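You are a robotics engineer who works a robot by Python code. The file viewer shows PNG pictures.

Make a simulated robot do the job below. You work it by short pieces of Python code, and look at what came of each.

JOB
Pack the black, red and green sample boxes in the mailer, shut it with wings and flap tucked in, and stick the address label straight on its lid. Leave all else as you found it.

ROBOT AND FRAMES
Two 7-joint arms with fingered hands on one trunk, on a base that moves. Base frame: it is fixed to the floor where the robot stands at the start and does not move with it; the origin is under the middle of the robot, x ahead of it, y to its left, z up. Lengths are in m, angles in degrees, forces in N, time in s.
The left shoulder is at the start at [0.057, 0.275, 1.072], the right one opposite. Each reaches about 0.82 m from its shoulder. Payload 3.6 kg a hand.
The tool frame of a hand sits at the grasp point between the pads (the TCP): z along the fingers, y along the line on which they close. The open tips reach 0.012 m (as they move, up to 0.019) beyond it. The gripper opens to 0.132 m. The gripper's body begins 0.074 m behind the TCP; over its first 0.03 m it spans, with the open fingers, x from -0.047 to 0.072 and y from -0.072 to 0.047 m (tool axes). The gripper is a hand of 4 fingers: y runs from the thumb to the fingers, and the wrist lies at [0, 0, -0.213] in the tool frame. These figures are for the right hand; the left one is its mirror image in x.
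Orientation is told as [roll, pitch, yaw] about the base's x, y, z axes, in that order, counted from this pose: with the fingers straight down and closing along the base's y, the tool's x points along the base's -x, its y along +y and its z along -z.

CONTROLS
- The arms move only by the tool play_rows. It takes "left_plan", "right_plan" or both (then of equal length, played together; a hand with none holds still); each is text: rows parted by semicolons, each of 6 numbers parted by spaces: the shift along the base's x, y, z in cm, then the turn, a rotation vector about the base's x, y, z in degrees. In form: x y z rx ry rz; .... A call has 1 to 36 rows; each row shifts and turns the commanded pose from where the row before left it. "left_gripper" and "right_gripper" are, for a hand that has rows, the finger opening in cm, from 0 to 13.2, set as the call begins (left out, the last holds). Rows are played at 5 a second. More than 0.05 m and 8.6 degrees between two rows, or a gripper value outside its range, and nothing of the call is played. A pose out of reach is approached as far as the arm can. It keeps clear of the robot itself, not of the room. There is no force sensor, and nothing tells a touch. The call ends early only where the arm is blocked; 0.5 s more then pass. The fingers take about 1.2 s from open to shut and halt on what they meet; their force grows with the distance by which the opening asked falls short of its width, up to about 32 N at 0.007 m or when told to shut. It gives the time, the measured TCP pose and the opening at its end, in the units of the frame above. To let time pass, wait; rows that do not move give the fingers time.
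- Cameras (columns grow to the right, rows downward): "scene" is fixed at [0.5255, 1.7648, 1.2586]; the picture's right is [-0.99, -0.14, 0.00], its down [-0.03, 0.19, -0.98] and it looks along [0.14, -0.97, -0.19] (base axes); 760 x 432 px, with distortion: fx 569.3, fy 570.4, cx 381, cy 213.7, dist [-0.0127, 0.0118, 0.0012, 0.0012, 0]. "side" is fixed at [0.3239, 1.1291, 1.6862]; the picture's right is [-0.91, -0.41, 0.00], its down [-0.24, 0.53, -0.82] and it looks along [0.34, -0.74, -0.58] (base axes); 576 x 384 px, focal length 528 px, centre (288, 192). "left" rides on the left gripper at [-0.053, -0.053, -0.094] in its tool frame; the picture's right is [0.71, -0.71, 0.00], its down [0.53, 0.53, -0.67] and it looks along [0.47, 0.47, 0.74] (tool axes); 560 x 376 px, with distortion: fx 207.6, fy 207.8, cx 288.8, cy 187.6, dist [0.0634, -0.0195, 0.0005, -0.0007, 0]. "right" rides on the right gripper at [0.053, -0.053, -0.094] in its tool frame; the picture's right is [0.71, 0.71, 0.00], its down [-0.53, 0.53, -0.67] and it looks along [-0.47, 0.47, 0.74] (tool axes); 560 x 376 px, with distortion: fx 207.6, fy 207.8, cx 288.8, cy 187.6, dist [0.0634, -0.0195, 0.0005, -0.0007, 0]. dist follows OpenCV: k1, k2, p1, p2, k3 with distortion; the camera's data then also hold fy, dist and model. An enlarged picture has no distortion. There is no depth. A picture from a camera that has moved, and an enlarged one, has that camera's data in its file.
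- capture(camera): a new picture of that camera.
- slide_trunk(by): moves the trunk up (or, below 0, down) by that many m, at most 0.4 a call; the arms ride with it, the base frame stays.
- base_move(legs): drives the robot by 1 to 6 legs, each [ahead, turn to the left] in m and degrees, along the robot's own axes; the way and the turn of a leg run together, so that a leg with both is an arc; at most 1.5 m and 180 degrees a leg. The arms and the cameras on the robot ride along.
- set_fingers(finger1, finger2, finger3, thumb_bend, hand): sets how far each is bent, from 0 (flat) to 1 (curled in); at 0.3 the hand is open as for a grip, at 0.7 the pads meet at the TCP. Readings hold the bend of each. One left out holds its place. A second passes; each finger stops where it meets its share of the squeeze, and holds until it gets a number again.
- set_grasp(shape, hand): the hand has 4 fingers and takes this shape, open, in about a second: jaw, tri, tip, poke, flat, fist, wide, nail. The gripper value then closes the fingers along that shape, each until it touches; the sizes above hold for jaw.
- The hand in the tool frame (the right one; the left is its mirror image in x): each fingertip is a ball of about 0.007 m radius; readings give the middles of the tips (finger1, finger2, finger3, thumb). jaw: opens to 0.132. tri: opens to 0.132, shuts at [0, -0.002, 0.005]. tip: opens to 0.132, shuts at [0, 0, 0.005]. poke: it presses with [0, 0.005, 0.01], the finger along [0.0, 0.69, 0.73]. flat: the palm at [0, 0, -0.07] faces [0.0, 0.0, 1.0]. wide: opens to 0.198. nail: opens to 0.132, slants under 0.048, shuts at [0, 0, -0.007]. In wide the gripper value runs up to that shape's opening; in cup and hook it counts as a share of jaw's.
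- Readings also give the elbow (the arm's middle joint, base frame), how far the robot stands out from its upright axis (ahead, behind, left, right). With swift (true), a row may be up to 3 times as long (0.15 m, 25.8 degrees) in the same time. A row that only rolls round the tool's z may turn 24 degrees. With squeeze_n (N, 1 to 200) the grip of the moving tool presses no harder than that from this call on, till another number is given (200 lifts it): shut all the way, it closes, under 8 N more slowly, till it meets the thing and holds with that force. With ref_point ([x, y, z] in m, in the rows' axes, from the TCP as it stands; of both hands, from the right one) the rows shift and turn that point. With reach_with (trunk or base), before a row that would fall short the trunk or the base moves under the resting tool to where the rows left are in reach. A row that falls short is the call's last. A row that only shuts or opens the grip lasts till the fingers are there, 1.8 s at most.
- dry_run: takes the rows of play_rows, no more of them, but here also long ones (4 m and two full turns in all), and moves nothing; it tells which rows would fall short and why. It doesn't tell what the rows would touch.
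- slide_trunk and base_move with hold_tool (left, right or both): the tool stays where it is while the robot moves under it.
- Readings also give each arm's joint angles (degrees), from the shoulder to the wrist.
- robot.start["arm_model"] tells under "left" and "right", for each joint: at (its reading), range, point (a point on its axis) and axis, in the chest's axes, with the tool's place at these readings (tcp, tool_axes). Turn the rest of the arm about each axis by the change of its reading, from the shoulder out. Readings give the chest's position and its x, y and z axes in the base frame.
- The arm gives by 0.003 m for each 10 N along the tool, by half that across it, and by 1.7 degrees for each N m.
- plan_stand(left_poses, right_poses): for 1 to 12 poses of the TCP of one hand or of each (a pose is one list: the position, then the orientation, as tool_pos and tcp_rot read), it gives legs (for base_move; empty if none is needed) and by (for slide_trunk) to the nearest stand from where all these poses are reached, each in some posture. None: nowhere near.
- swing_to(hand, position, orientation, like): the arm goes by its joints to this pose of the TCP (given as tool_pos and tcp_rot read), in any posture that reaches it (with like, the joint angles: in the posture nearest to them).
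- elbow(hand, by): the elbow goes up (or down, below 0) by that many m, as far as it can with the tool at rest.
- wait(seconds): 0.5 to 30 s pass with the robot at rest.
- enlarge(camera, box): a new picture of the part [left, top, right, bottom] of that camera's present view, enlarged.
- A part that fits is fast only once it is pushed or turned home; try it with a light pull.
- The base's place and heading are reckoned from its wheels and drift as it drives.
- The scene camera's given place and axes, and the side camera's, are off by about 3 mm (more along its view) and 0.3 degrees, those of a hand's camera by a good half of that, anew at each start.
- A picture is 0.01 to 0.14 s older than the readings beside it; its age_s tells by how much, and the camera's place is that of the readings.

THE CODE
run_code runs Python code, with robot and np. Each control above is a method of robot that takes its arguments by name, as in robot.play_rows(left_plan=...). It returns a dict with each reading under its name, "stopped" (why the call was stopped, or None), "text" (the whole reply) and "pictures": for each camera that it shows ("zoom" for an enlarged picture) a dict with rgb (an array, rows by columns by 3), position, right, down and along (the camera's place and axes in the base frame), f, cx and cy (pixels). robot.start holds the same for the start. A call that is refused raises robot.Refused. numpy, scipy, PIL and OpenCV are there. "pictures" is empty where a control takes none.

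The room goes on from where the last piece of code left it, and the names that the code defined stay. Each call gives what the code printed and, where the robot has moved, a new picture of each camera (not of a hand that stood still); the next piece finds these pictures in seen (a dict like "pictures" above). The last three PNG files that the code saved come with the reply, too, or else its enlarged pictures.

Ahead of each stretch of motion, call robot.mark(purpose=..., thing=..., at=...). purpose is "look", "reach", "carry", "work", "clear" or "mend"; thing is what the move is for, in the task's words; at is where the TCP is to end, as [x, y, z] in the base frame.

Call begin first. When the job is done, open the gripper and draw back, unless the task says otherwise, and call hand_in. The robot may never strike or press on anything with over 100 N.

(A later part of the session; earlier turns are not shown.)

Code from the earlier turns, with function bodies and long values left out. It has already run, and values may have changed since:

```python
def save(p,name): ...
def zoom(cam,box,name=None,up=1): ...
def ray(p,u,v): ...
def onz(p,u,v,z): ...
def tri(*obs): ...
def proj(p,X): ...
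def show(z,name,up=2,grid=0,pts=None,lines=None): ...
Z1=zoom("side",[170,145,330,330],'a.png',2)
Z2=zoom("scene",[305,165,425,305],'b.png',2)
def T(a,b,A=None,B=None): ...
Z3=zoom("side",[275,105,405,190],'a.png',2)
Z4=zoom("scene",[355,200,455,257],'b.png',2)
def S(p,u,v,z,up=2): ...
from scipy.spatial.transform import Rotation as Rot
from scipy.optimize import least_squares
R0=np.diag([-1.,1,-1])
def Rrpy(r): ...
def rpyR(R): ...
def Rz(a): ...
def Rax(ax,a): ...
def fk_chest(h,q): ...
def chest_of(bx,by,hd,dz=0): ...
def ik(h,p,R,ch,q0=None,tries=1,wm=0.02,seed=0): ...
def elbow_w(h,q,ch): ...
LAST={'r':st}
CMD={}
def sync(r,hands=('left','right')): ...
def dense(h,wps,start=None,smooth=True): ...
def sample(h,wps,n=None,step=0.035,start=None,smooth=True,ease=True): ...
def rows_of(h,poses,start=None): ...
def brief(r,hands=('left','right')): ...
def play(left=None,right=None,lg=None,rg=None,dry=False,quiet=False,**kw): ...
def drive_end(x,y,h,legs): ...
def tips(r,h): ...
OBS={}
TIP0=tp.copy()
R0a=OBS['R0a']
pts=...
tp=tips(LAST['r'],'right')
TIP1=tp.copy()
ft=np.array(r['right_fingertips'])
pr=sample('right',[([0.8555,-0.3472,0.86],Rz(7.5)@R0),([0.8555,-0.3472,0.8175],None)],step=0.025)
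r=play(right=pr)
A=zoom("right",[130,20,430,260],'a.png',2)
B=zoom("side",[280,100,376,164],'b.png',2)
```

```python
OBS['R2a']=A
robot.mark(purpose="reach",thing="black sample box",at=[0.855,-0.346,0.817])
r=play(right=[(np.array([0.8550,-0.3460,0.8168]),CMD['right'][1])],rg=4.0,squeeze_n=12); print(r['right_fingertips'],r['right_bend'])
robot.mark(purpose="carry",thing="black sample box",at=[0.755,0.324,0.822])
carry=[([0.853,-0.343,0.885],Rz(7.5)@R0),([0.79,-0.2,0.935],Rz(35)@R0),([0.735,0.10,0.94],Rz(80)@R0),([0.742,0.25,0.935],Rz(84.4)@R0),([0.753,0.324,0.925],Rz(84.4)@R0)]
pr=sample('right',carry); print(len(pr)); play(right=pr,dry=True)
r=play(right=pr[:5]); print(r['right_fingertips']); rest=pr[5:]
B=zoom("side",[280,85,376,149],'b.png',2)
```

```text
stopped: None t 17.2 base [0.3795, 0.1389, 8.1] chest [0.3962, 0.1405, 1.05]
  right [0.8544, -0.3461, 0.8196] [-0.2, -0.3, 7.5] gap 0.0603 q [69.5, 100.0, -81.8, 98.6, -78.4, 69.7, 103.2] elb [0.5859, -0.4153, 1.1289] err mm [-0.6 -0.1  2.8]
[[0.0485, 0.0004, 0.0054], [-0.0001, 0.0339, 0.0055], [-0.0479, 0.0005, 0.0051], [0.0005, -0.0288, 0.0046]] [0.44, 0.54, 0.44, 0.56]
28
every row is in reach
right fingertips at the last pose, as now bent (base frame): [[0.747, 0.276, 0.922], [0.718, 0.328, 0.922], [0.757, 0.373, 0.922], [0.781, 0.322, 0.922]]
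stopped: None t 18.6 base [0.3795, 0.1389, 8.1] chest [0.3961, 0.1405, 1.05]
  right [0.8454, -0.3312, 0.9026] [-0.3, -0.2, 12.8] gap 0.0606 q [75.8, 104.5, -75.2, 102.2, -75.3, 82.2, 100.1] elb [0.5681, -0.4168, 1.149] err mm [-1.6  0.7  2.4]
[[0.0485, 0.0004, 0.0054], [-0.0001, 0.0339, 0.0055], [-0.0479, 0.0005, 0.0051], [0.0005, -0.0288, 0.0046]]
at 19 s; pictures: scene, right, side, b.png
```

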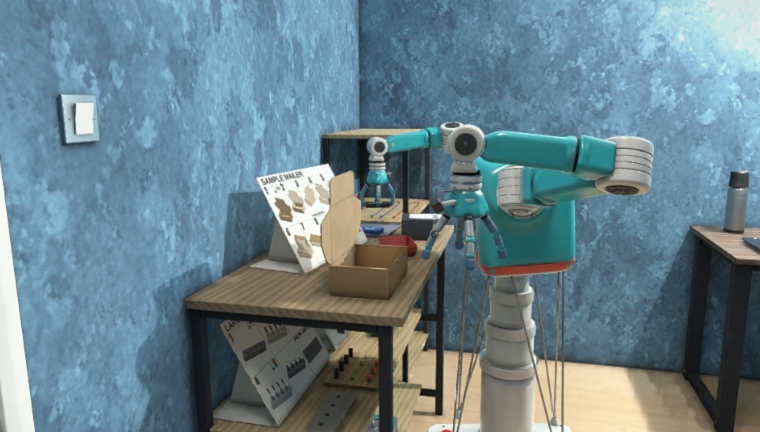

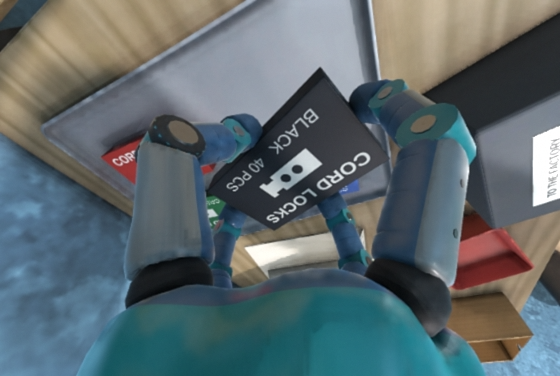

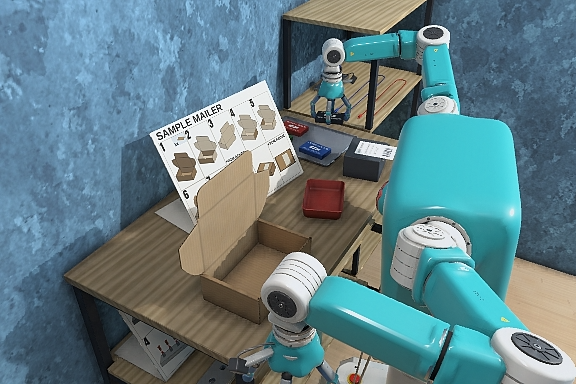

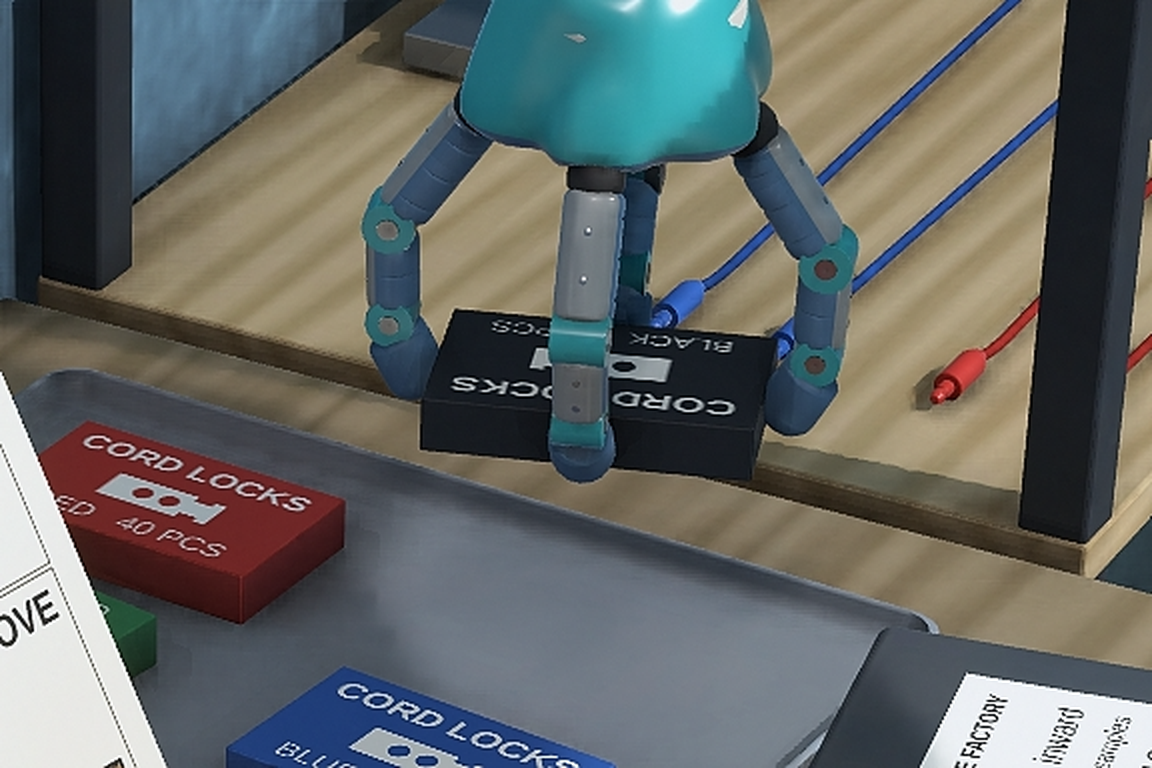

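```python
k=[i for i,(p,R) in enumerate(rest) if p[1]<0.17][-1]+1
r=play(right=rest[:k]); rest=rest[k:]
B=zoom("scene",[310,120,470,300],'a.png',2)
A=zoom("right",[0,0,560,376],'b.png',2); OBS['R3']=A
```

```text
stopped: None t 22.1 base [0.3795, 0.1389, 8.1] chest [0.3971, 0.1403, 1.0465]
  right [0.7366, 0.1408, 0.9411] [0.3, -0.1, 81.2] gap 0.0606 q [104.5, 39.3, -72.2, 112.8, -74.0, 88.6, 112.9] elb [0.7794, -0.147, 1.1545] err mm [ 0.9 -0.1  1.6]
at 22 s; pictures: scene, right, side, a.png, b.png
```

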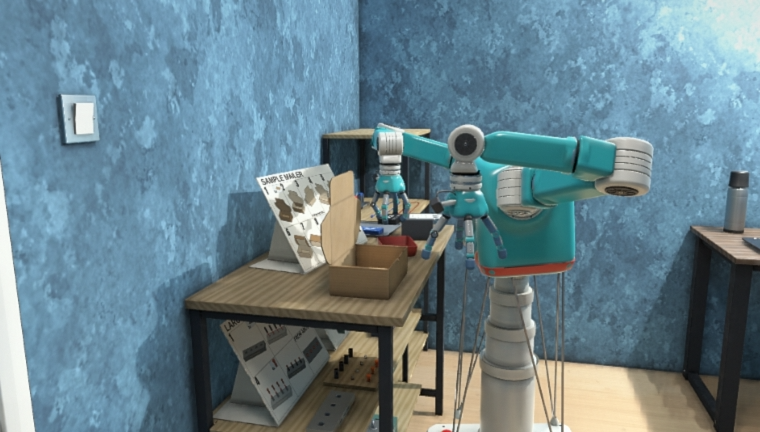

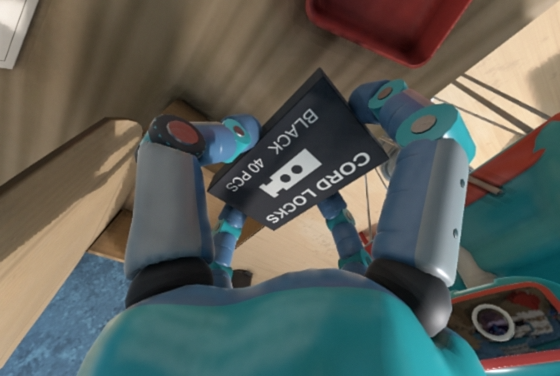

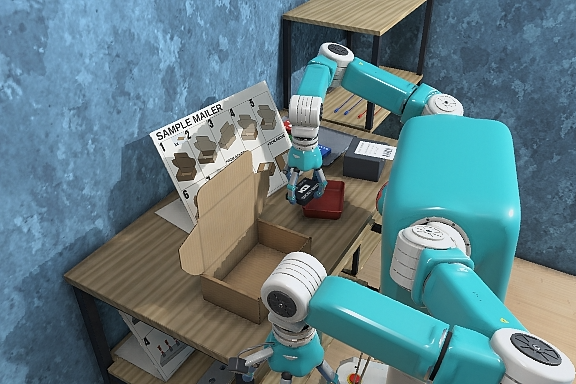

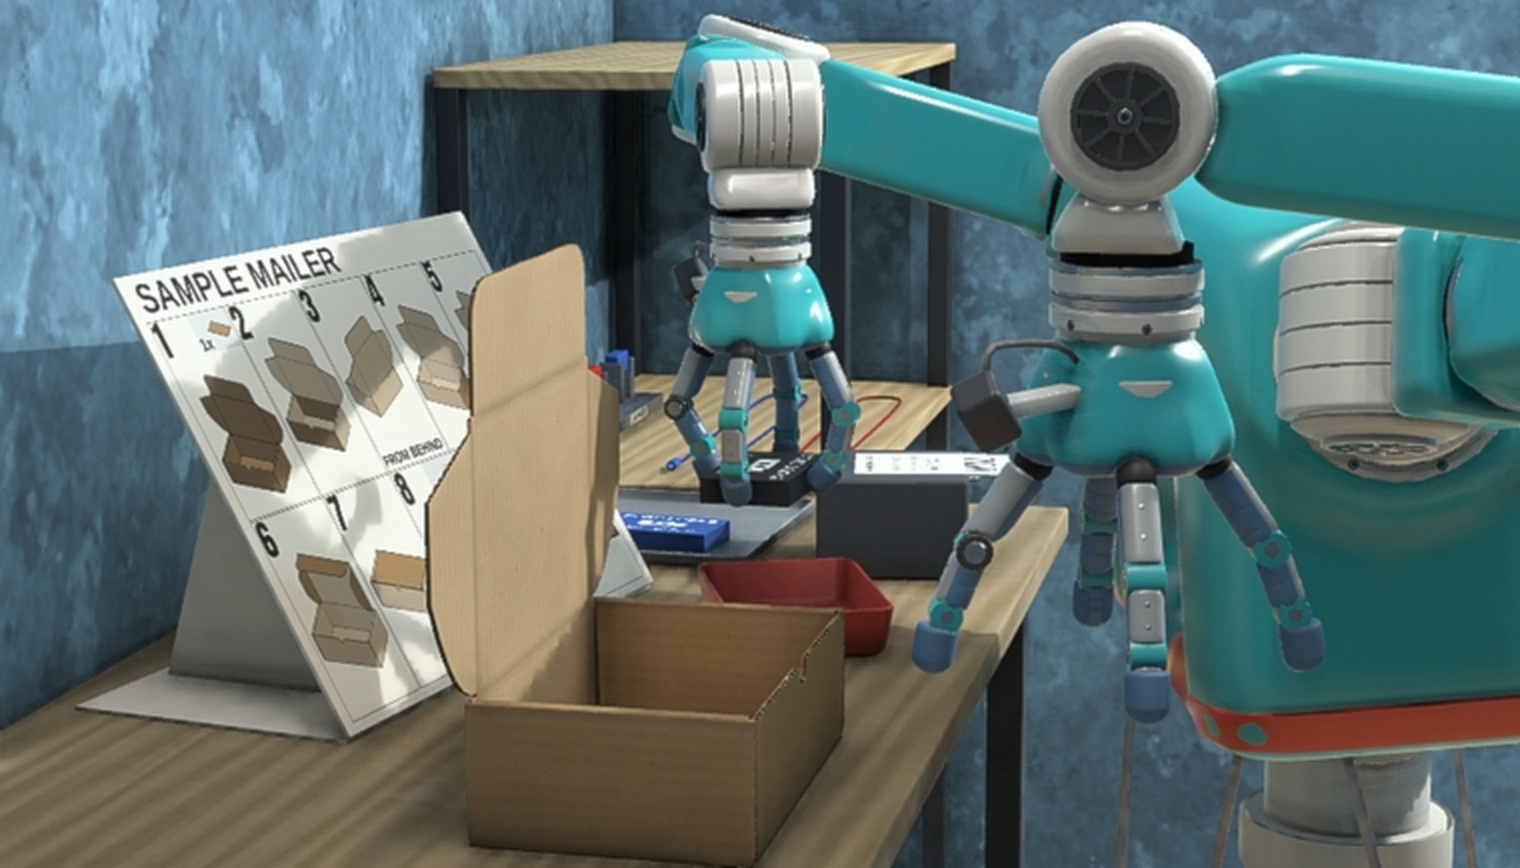

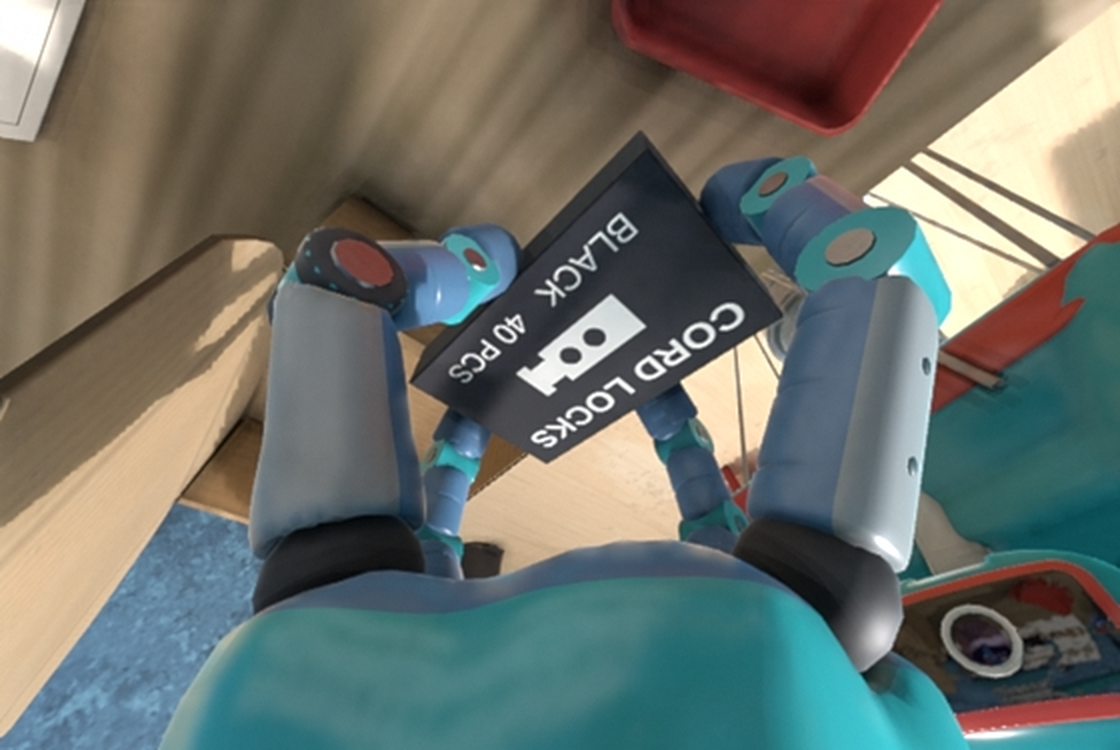

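```python
pr=sample('right',[([0.745,0.25,0.935],Rz(84.4)@R0),([0.757,0.324,0.915],Rz(84.4)@R0)])
r=play(right=pr)
B=zoom("scene",[310,160,450,300],'a.png',2); OBS['sceneP']=B
A=zoom("right",[0,0,560,376],'b.png',2); OBS['R4']=A
C=zoom("side",[170,145,330,330],'c.png',2)
```

```text
stopped: None t 24.0 base [0.3795, 0.1389, 8.1] chest [0.3971, 0.1406, 1.0465]
  right [0.7563, 0.3251, 0.9146] [-0.2, 0.0, 84.3] gap 0.0604 q [110.6, 5.3, -75.9, 67.3, -77.4, 88.7, 98.4] elb [0.7405, 0.0326, 1.129] err mm [-0.7  1.1 -0.4]
at 24 s; pictures: scene, right, side, a.png, b.png, c.png
```

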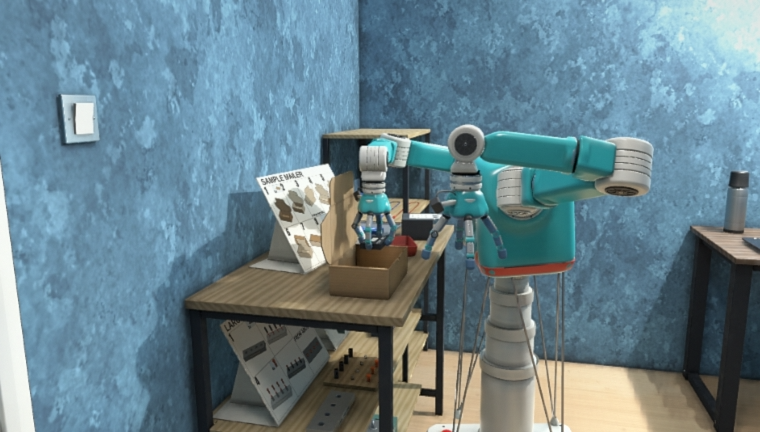

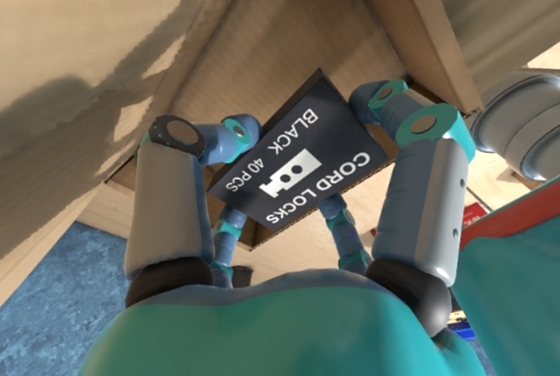

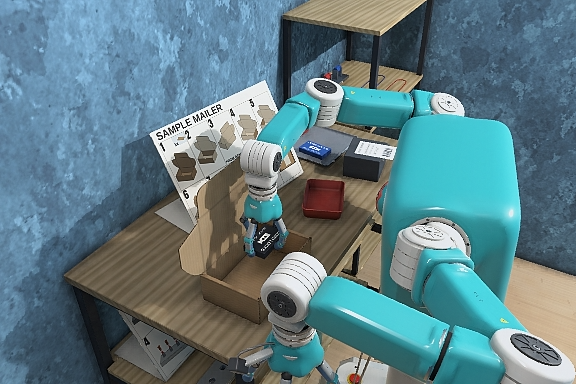

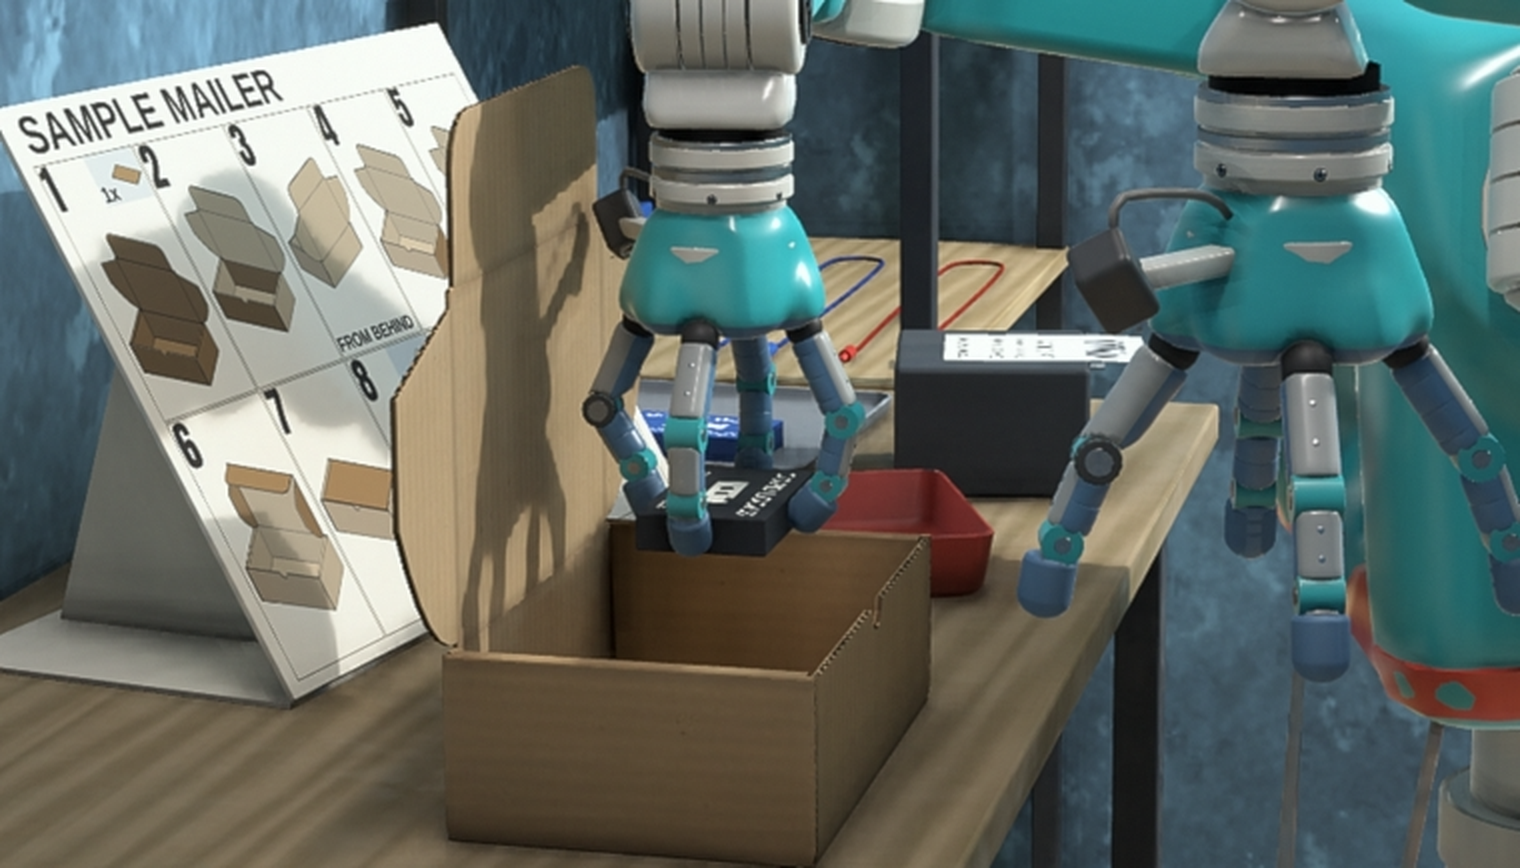

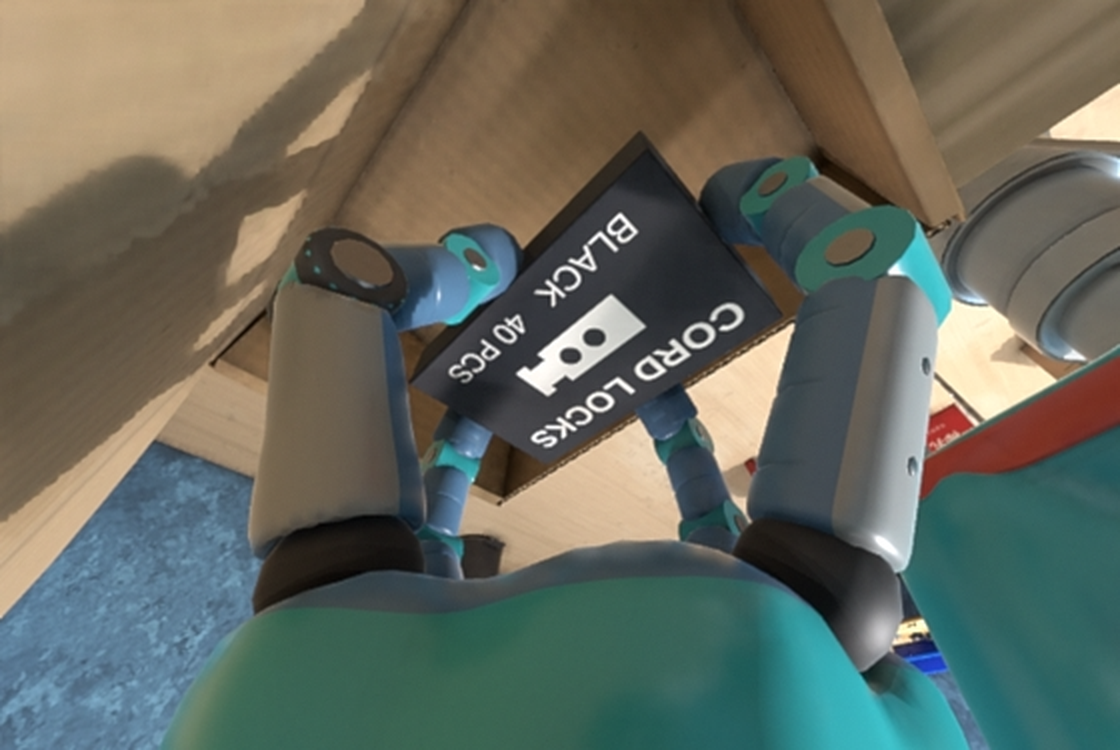

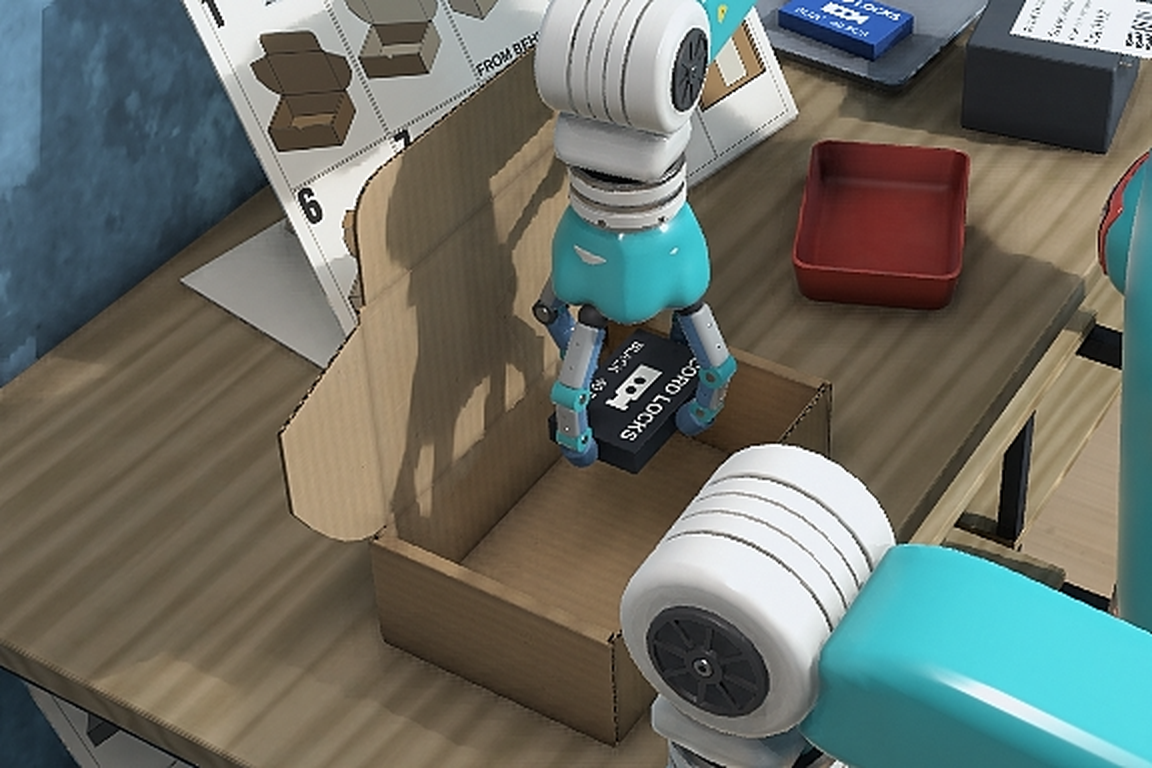

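```python
O=OBS; O['sideP']=C
PT={
'FRt':[('h',O['R4'],965,216),('sd',Z1,831,385),('sc',Z2,1022,507)],
'FLt':[('h',O['R4'],500,506),('sd',Z1,613,641),('sc',Z2,906,645)],
'BLt':[('h',O['R4'],208,366),('h',O['R3'],178,501),('sd',Z1,373,540),('sc',Z2,537,625)],
'BRt':[('h',O['R3'],356,196),('sd',Z1,611,303),('sc',Z2,703,489)],
'FLb':[('sd',Z1,616,745),('sc',Z2,908,835)],'BLb':[('sd',Z1,384,640),('sc',Z2,541,808)],
'wLtip':[('sd',Z1,279,434),('sc',Z2,485,369)],'wL2':[('sd',Z1,291,513),('sc',Z2,490,503)],
'lidL':[('sd',Z1,361,311),('sc',Z2,540,259)],'lidR':[('sd',Z1,594,118),('sc',Z2,693,194)],'wRtip':[('sd',Z1,656,103),('sc',Z2,732,220)],
'card':[('h',O['R0a'],1008,294),('sd',Z1,799,116),('sc',Z2,777,468)],
'kFR':[('h',O['R1a'],669,153),('h',O['R2a'],696,158),('sd',Z3,595,264),('sc',Z4,489,338)],
'kFL':[('h',O['R1a'],827,361),('h',O['R2a'],905,440),('sd',Z3,562,334),('sc',Z4,488,391)],
'kBL':[('h',O['R1a'],566,585),('h',O['R2a'],548,659),('sd',Z3,331,298),('sc',Z4,127,382)],
'kBR':[('h',O['R1a'],407,457),('h',O['R2a'],338,535),('sd',Z3,371,232),('sc',Z4,137,337)],
'rFR':[('h',O['R1a'],284,492),('sd',Z3,299,198)],'rFL':[('h',O['R1a'],409,641),('sd',Z3,222,257)],'rFLb':[('h',O['R1a'],417,614),('sd',Z3,222,290)],
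'bFL':[('h',O['R1a'],933,671),('sd',Z3,414,459),('sc',Z4,357,472)],
'bBL':[('h',O['R0a'],588,101),('sd',Z3,211,385)],
'gFR':[('h',O['R1a'],450,705),('h',O['R0a'],302,14),('sd',Z3,159,284)],
'held1':[('h',O['R4'],548,463),('sd',C,634,454),('sc',B,768,521)],
'labBL':[('sd',Z3,706,433),('sc',Z4,830,275)],'labBR':[('sd',Z3,758,327),('sc',Z4,832,213)],'labFL':[('sd',Z3,1043,494),('sc',Z4,1327,282)],'labFR':[('sd',Z3,1084,384),('sc',Z4,1313,218)],
}
PT['kFR'][1]=('h',O['R2a'],703,182); PT['kFR'][0]=('h',O['R1a'],671,160)
KNOWN=[(TIP0[2],'sc',O['sceneTip0'],400,638),(TIP0[0],'sc',O['sceneTip0'],1100,632),(TIP0[1],'sc',O['sceneTip0'],748,667),
(TIP0[2],'sd',O['sideTip0'],185,408),(TIP0[0],'sd',O['sideTip0'],826,482),(TIP0[1],'sd',O['sideTip0'],419,578),(TIP0[3],'sd',O['sideTip0'],580,318),
(TIP1[2],'sd',O['sideTip1'],381,272),(TIP1[0],'sd',O['sideTip1'],809,334),(TIP1[1],'sd',O['sideTip1'],539,400),(TIP1[3],'sd',O['sideTip1'],645,209),(TIP1[0],'sc',O['sceneTip1'],858,226),(TIP1[1],'sc',O['sceneTip1'],604,267)]
def corr(p,c):
    Rc=np.stack([p['right'],p['down'],p['along']],1)
    Rn=Rc@Rot.from_rotvec(np.radians(c[3:])).as_matrix()
    q=dict(p); q['position']=np.array(p['position'])+Rc@c[:3]; q['right'],q['down'],q['along']=Rn.T
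    return q
names=list(PT)
X0=np.array([tri(*[(p,(u+.5)/2-.5,(v+.5)/2-.5) for _,p,u,v in PT[n]])[0] for n in names])
def resid(p,X,u,v):
    o,d=ray(p,(u+.5)/2-.5,(v+.5)/2-.5); e=X-o; return e-d*(e@d)
def bres(x):
    cs={'sd':x[:6],'sc':x[6:12],'h':x[12:18]}; X=x[18:].reshape(-1,3); out=[]
    for n,Xi in zip(names,X):
        for c,p,u,v in PT[n]: out+=list(resid(corr(p,cs[c]),Xi,u,v)/0.001)
    for Xi,c,p,u,v in KNOWN: out+=list(resid(corr(p,cs[c]),Xi,u,v)/0.002)
    for c,(a,b) in {'sd':(0.007,0.5),'sc':(0.007,0.5),'h':(0.0015,0.2)}.items(): out+=list(cs[c][:3]/a)+list(cs[c][3:]/b)
    return np.array(out)
sol=least_squares(bres,np.r_[np.zeros(18),X0.ravel()],loss='soft_l1')
CAL={'side':sol.x[:6],'scene':sol.x[6:12],'right':sol.x[12:18],'left':np.zeros(6)}; print(CAL)
XP=dict(zip(names,sol.x[18:].reshape(-1,3)))
cs={'sd':sol.x[:6],'sc':sol.x[6:12],'h':sol.x[12:18]}
for n in names: print(n,XP[n],[round(1000*np.linalg.norm(resid(corr(p,cs[c]),XP[n],u,v)),1) for c,p,u,v in PT[n]])
print([round(1000*np.linalg.norm(resid(corr(p,cs[c]),Xi,u,v)),1) for Xi,c,p,u,v in KNOWN])
```

```text
{'side': array([-0.0048, -0.001 ,  0.0006,  0.0113,  0.0184, -0.3484]), 'scene': array([-0.0028,  0.0012,  0.0024,  0.15  , -0.055 , -0.0127]), 'right': array([-0.0003, -0.    ,  0.0015, -0.1167,  0.0058, -0.0348]), 'left': array([0., 0., 0., 0., 0., 0.])}
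FRt [0.6765 0.2306 0.8745] [np.float64(0.0), np.float64(0.3), np.float64(0.3)]
FLt [0.6987 0.4611 0.8762] [np.float64(0.7), np.float64(0.9), np.float64(0.4)]
BLt [0.8463 0.4493 0.8747] [np.float64(0.9), np.float64(0.6), np.float64(0.8), np.float64(0.7)]
BRt [0.8305 0.1874 0.8538] [np.float64(14.7), np.float64(9.2), np.float64(12.9)]
FLb [0.6982 0.4609 0.7994] [np.float64(0.3), np.float64(0.3)]
BLb [0.8469 0.4484 0.7988] [np.float64(0.0), np.float64(0.0)]
wLtip [0.8527 0.5018 0.9882] [np.float64(0.2), np.float64(0.2)]
wL2 [0.852  0.5022 0.937 ] [np.float64(0.6), np.float64(0.6)]
lidL [0.8462 0.4356 1.0183] [np.float64(0.4), np.float64(0.4)]
lidR [0.8265 0.2258 1.0123] [np.float64(0.3), np.float64(0.3)]
wRtip [0.8187 0.1662 0.9905] [np.float64(0.8), np.float64(0.8)]
card [ 0.8475 -0.1243  0.8024] [np.float64(0.2), np.float64(1.1), np.float64(1.1)]
kFR [ 0.814  -0.3779  0.8175] [np.float64(0.2), np.float64(1.0), np.float64(0.6), np.float64(0.2)]
kFL [ 0.807  -0.3215  0.8171] [np.float64(0.9), np.float64(1.3), np.float64(0.8), np.float64(1.6)]
kBL [ 0.8959 -0.3105  0.8177] [np.float64(0.8), np.float64(0.9), np.float64(0.1), np.float64(0.2)]
kBR [ 0.9031 -0.3663  0.8174] [np.float64(0.6), np.float64(0.8), np.float64(1.1), np.float64(0.1)]
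rFR [ 0.9377 -0.3798  0.8166] [np.float64(0.5), np.float64(0.5)]
rFL [ 0.9472 -0.3245  0.8164] [np.float64(0.5), np.float64(0.5)]
rFLb [ 0.9471 -0.3244  0.8022] [np.float64(0.6), np.float64(0.6)]
bFL [ 0.8242 -0.2153  0.8175] [np.float64(0.2), np.float64(0.1), np.float64(0.4)]
bBL [ 0.9124 -0.2363  0.8148] [np.float64(0.3), np.float64(0.3)]
gFR [ 0.9598 -0.2958  0.8148] [np.float64(1.4), np.float64(0.3), np.float64(1.1)]
held1 [0.7307 0.3702 0.9142] [np.float64(0.4), np.float64(0.5), np.float64(1.1)]
labBL [ 0.7093 -0.1855  0.874 ] [np.float64(0.1), np.float64(0.1)]
labBR [ 0.716  -0.2613  0.8741] [np.float64(0.1), np.float64(0.1)]
labFL [ 0.5959 -0.1967  0.8733] [np.float64(0.1), np.float64(0.1)]
labFR [ 0.6022 -0.2713  0.8742] [np.float64(0.0), np.float64(0.0)]
[np.float64(1.8), np.float64(0.7), np.float64(0.4), np.float64(2.1), np.float64(1.7), np.float64(0.4), np.float64(1.6), np.float64(2.1), np.float64(2.3), np.float64(0.3), np.float64(1.4), np.float64(1.2), np.float64(0.1)]
at 24 s; pictures: none, as the robot has not moved
```

```python
PT['BRt']=[('sd',Z1,611,303),('sc',Z2,703,489)]
sol=least_squares(bres,sol.x,loss='soft_l1')
CAL={'side':sol.x[:6],'scene':sol.x[6:12],'right':sol.x[12:18],'left':np.zeros(6)}; print(CAL)
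XP=dict(zip(names,sol.x[18:].reshape(-1,3)))
def cz(cam,box,name=None,up=2,**kw):
    z=corr(zoom(cam,box),CAL[cam])
    if name: show(z,name,up,**kw)
    return z
d1=XP['FLt']-XP['FRt']; d2=XP['BLt']-XP['BRt']
psi=np.degrees(np.arctan2(-(d1+d2)[0],(d1+d2)[1])); print('psi',psi)
MB={'o':np.r_[((XP['BLt']+XP['BRt'])/2)[:2],0.0],'psi':psi}
def M(w,u,z): return MB['o']+Rz(MB['psi'])@np.array([w,u,z])
def Mi(p): return Rz(MB['psi']).T@(np.array(p)-MB['o'])
print(MB)
for n in ['FRt','FLt','BLt','BRt','FLb','BLb','wLtip','wL2','lidL','lidR','wRtip']: print(n,Mi(XP[n]))
print('tcp',Mi(LAST['r']['right_tool_pos']))
```

```text
{'side': array([-0.0046, -0.0013,  0.0001, -0.0086,  0.0061, -0.3619]), 'scene': array([-0.0021,  0.0003,  0.0025,  0.127 , -0.0767,  0.0084]), 'right': array([ 0.0002,  0.0002,  0.002 , -0.1706, -0.01  ,  0.0096]), 'left': array([0., 0., 0., 0., 0., 0.])}
psi -5.373616604879133
{'o': array([0.8353, 0.3334, 0.    ]), 'psi': np.float64(-5.373616604879133)}
FRt [-0.1487 -0.1168  0.8749]
FLt [-0.1482  0.1145  0.8764]
BLt [-0.0003  0.1166  0.8748]
BRt [ 0.0003 -0.1166  0.8749]
FLb [-0.1488  0.1149  0.8   ]
BLb [0.0003 0.1165 0.7995]
wLtip [0.001  0.1702 0.9889]
wL2 [0.0003 0.1705 0.9377]
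lidL [0.0008 0.1037 1.0189]
lidR [ 0.0009 -0.107   1.0128]
wRtip [-0.0012 -0.1671  0.9909]
tcp [-0.0778 -0.0156  0.9146]
at 24 s; pictures: none, as the robot has not moved
```

```python
robot.mark(purpose="carry",thing="black sample box",at=list(M(-0.076,-0.016,0.8205)))
RP=Rz(90+psi)@R0
pr=sample('right',[(M(-0.076,-0.016,0.88),RP),(M(-0.076,-0.016,0.8205),RP)],step=0.022)
r=play(right=pr); print(Mi(r['right_tool_pos']),r['right_fingertips'])
cz("scene",[310,160,450,300],'a.png'); cz("side",[200,200,320,300],'b.png'); A=cz("right",[130,20,430,260],'c.png')
```

```text
stopped: None t 25.5 base [0.3795, 0.1389, 8.1] chest [0.3971, 0.1407, 1.0465]
  right [0.7588, 0.3255, 0.8213] [-0.1, 0.0, 84.8] gap 0.0604 q [102.7, 2.1, -82.6, 67.6, -83.2, 80.8, 98.5] elb [0.7421, 0.0396, 1.08] err mm [0.7 0.9 0.8]
[-0.0754 -0.015   0.8213] [[0.0485, 0.0004, 0.0054], [-0.0001, 0.0339, 0.0055], [-0.0479, 0.0005, 0.0051], [0.0005, -0.0288, 0.0046]]
at 26 s; pictures: scene, right, side, a.png, b.png, c.png
```

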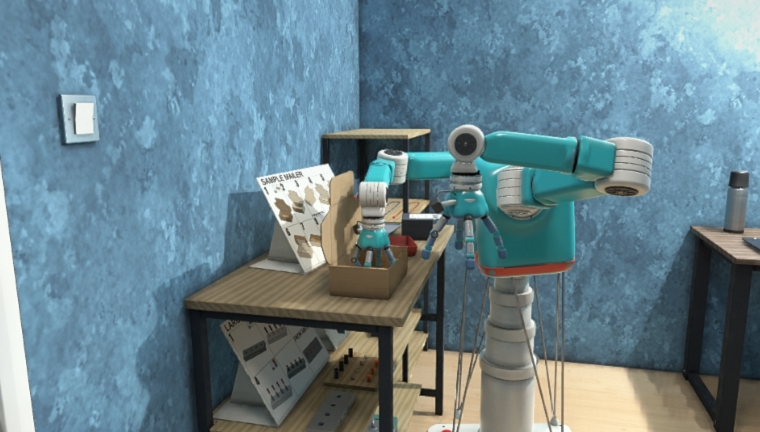

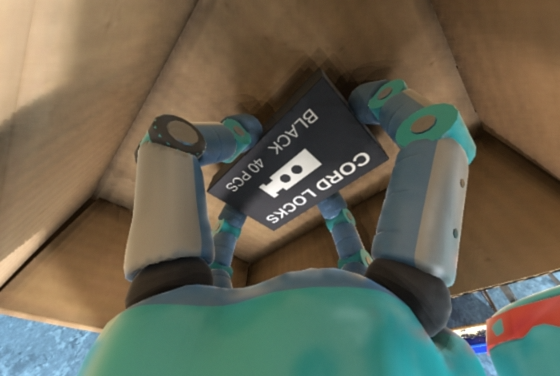

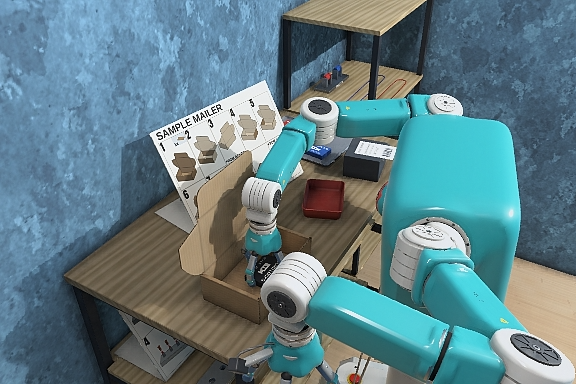

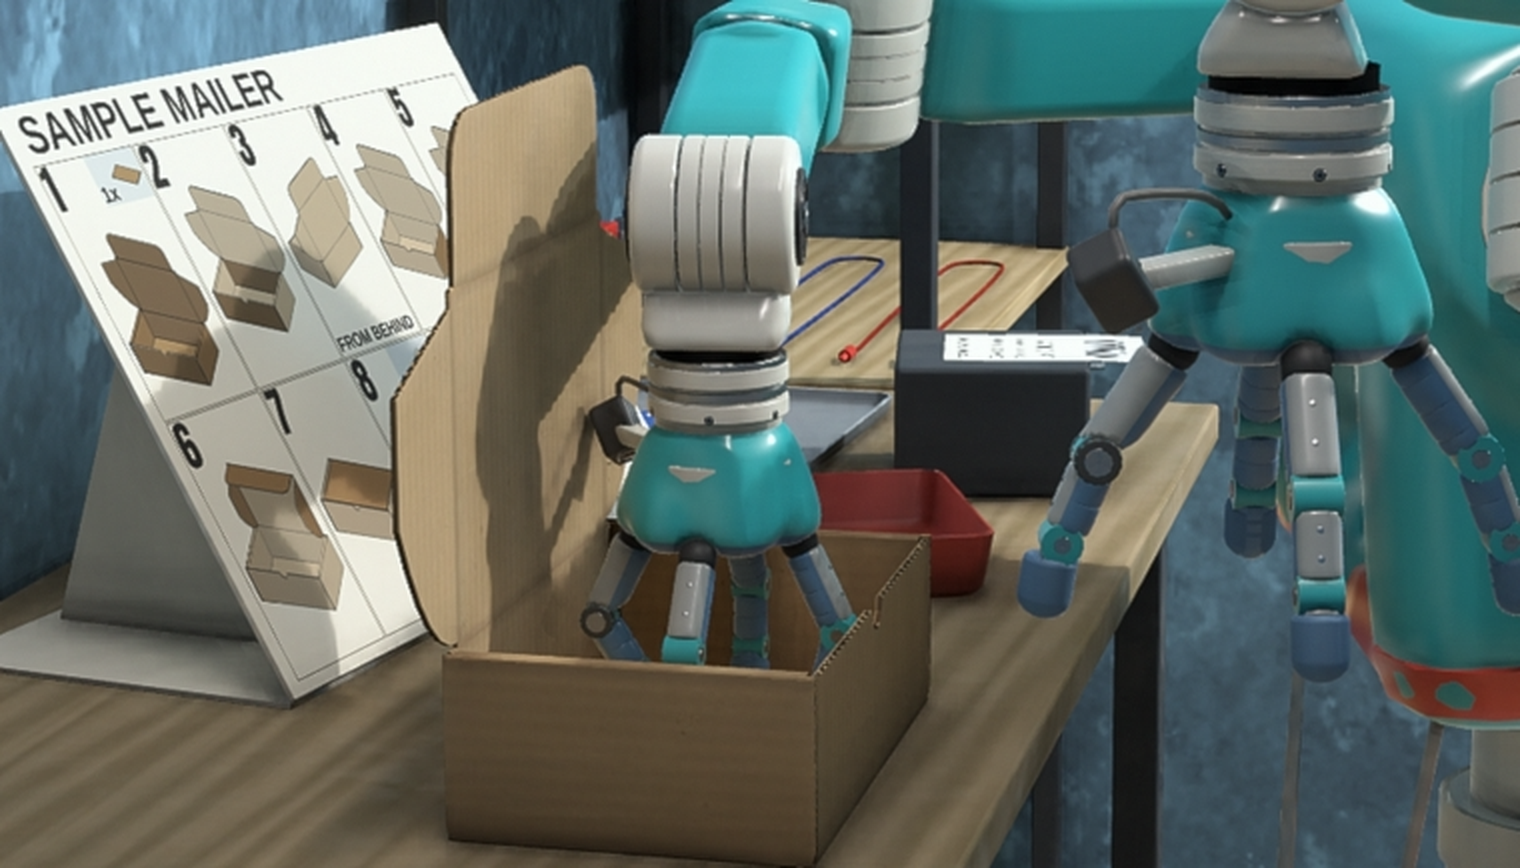

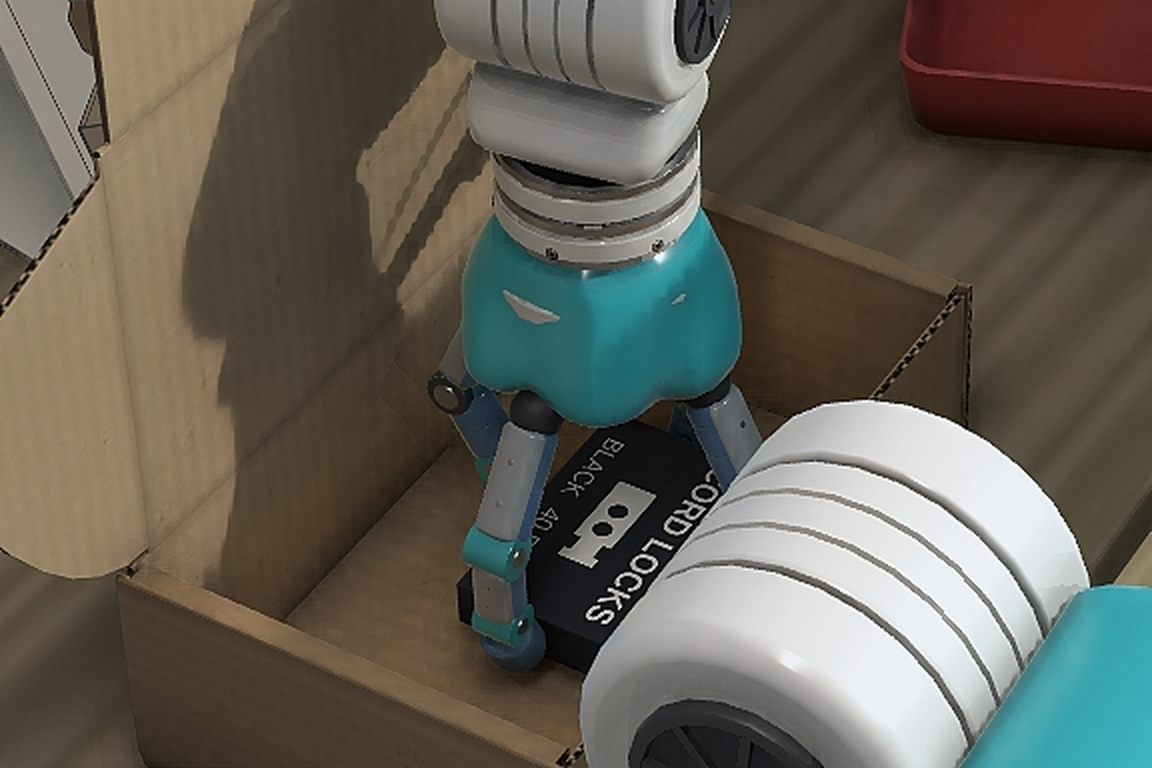

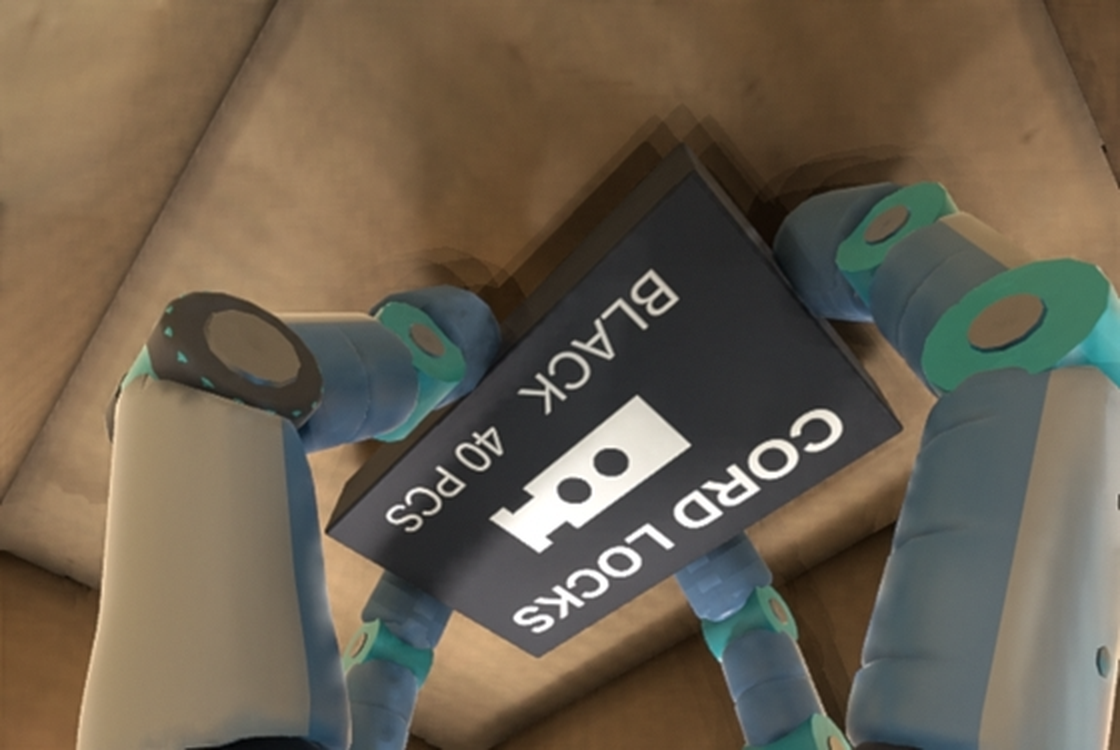

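```python
robot.mark(purpose="clear",thing="black sample box",at=list(M(-0.076,-0.016,0.92)))
r=robot.set_fingers(finger1=0.40,finger2=0.51,finger3=0.40,thumb_bend=0.51,hand="right"); print(r['right_fingertips'],r['right_bend'])
back=[(M(-0.076,-0.016,0.885),RP),([0.748,0.27,0.925],RP),([0.737,0.10,0.935],Rz(78)@R0),([0.80,-0.20,0.925],Rz(25)@R0),([0.93,-0.345,0.90],Rz(-5)@R0),([0.987,-0.361,0.87],Rz(-8.5)@R0)]
pr=sample('right',back,step=0.04); print(len(pr)); d=play(right=pr,dry=True)
if 'every row is in reach' in d['text']:
    r=play(right=pr[:5])
    A=cz("right",[130,20,430,260],'c.png'); rest=pr[5:]
```

```text
[[0.0573, -0.0004, 0.0059], [-0.0006, 0.0387, 0.0044], [-0.0567, 0.0001, 0.005], [-0.0002, -0.0379, 0.0051]] [0.4, 0.51, 0.4, 0.51]
28
every row is in reach
right fingertips at the last pose, as now bent (base frame): [[0.93, -0.352, 0.867], [0.992, -0.322, 0.867], [1.042, -0.369, 0.867], [0.98, -0.398, 0.867]]
stopped: None t 28.1 base [0.3795, 0.1389, 8.1] chest [0.3968, 0.1417, 1.0469]
  right [0.7497, 0.2889, 0.9221] [-0.2, -0.1, 84.7] gap 0.0525 q [109.7, 12.8, -75.7, 79.6, -76.8, 88.0, 102.7] elb [0.7585, -0.0005, 1.138] err mm [-1.   0.8  2.6]
at 28 s; pictures: scene, right, side, c.png
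```

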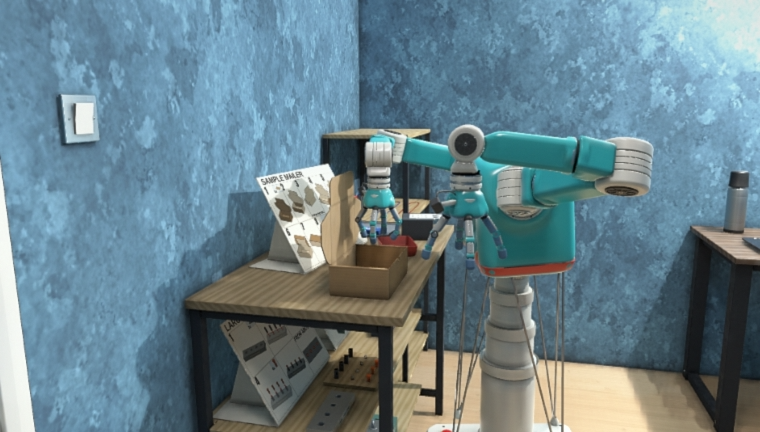

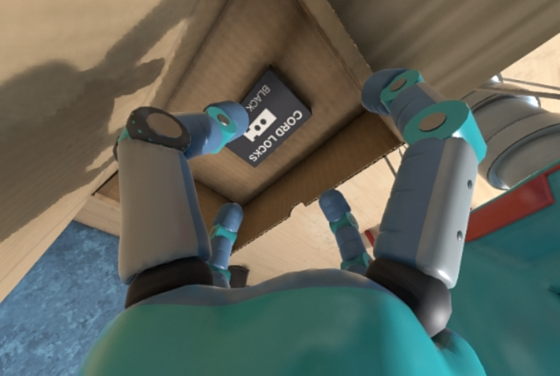

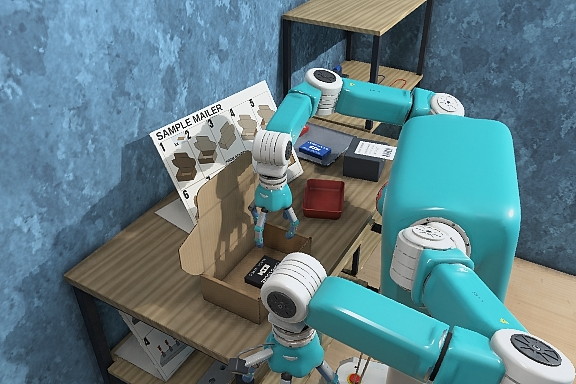

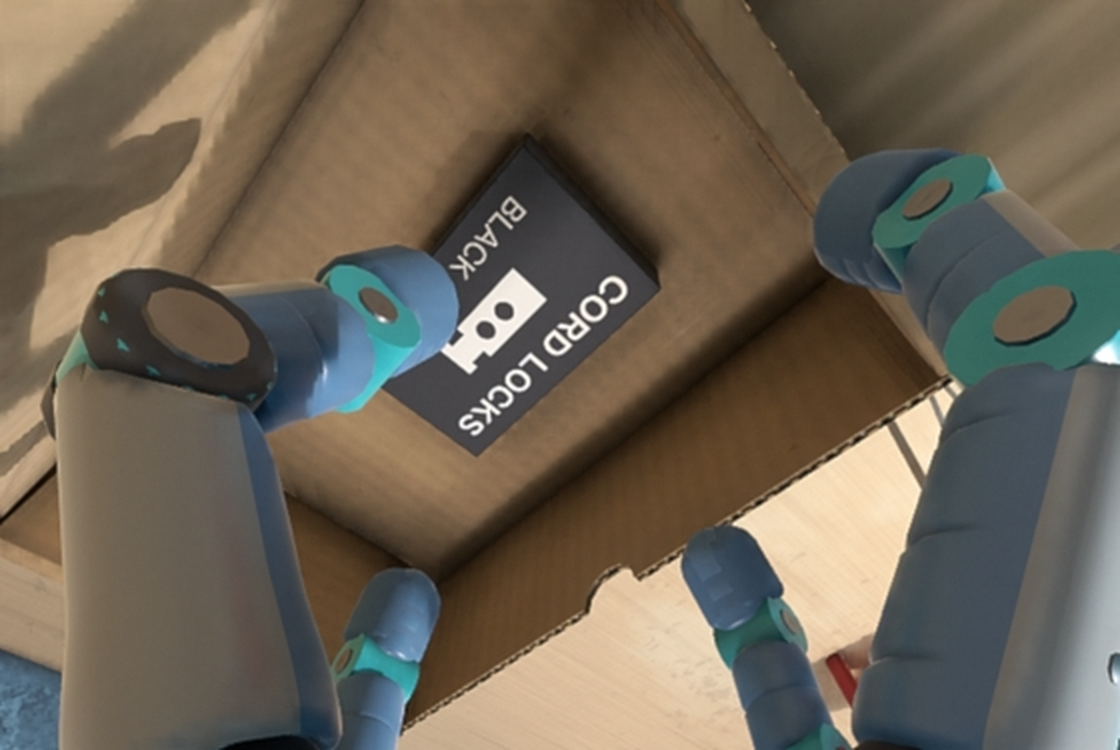

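```python
OBS['R5']=A
print([Mi(S(A,*uv,0.8175)) for uv in [(527,145),(659,288),(477,456)]])
robot.mark(purpose="reach",thing="red sample box",at=[0.987,-0.361,0.818])
r=play(right=rest)
A=cz("right",[130,20,430,260],'a.png'); OBS['R6']=A
B=cz("side",[260,85,356,149],'b.png')
```

```text
[array([-0.0486, -0.0628,  0.8175]), array([-0.1024, -0.0622,  0.8175]), array([-0.1032,  0.026 ,  0.8175])]
stopped: None t 33.2 base [0.3795, 0.1389, 8.1] chest [0.3976, 0.1411, 1.0504]
  right [0.986, -0.3581, 0.8704] [-0.2, 0.0, -8.5] gap 0.0524 q [79.5, 76.6, -78.3, 55.6, -78.6, 86.0, 102.6] elb [0.6949, -0.3494, 1.1] err mm [-1.   2.9  0.4]
at 33 s; pictures: scene, right, side, a.png, b.png
```

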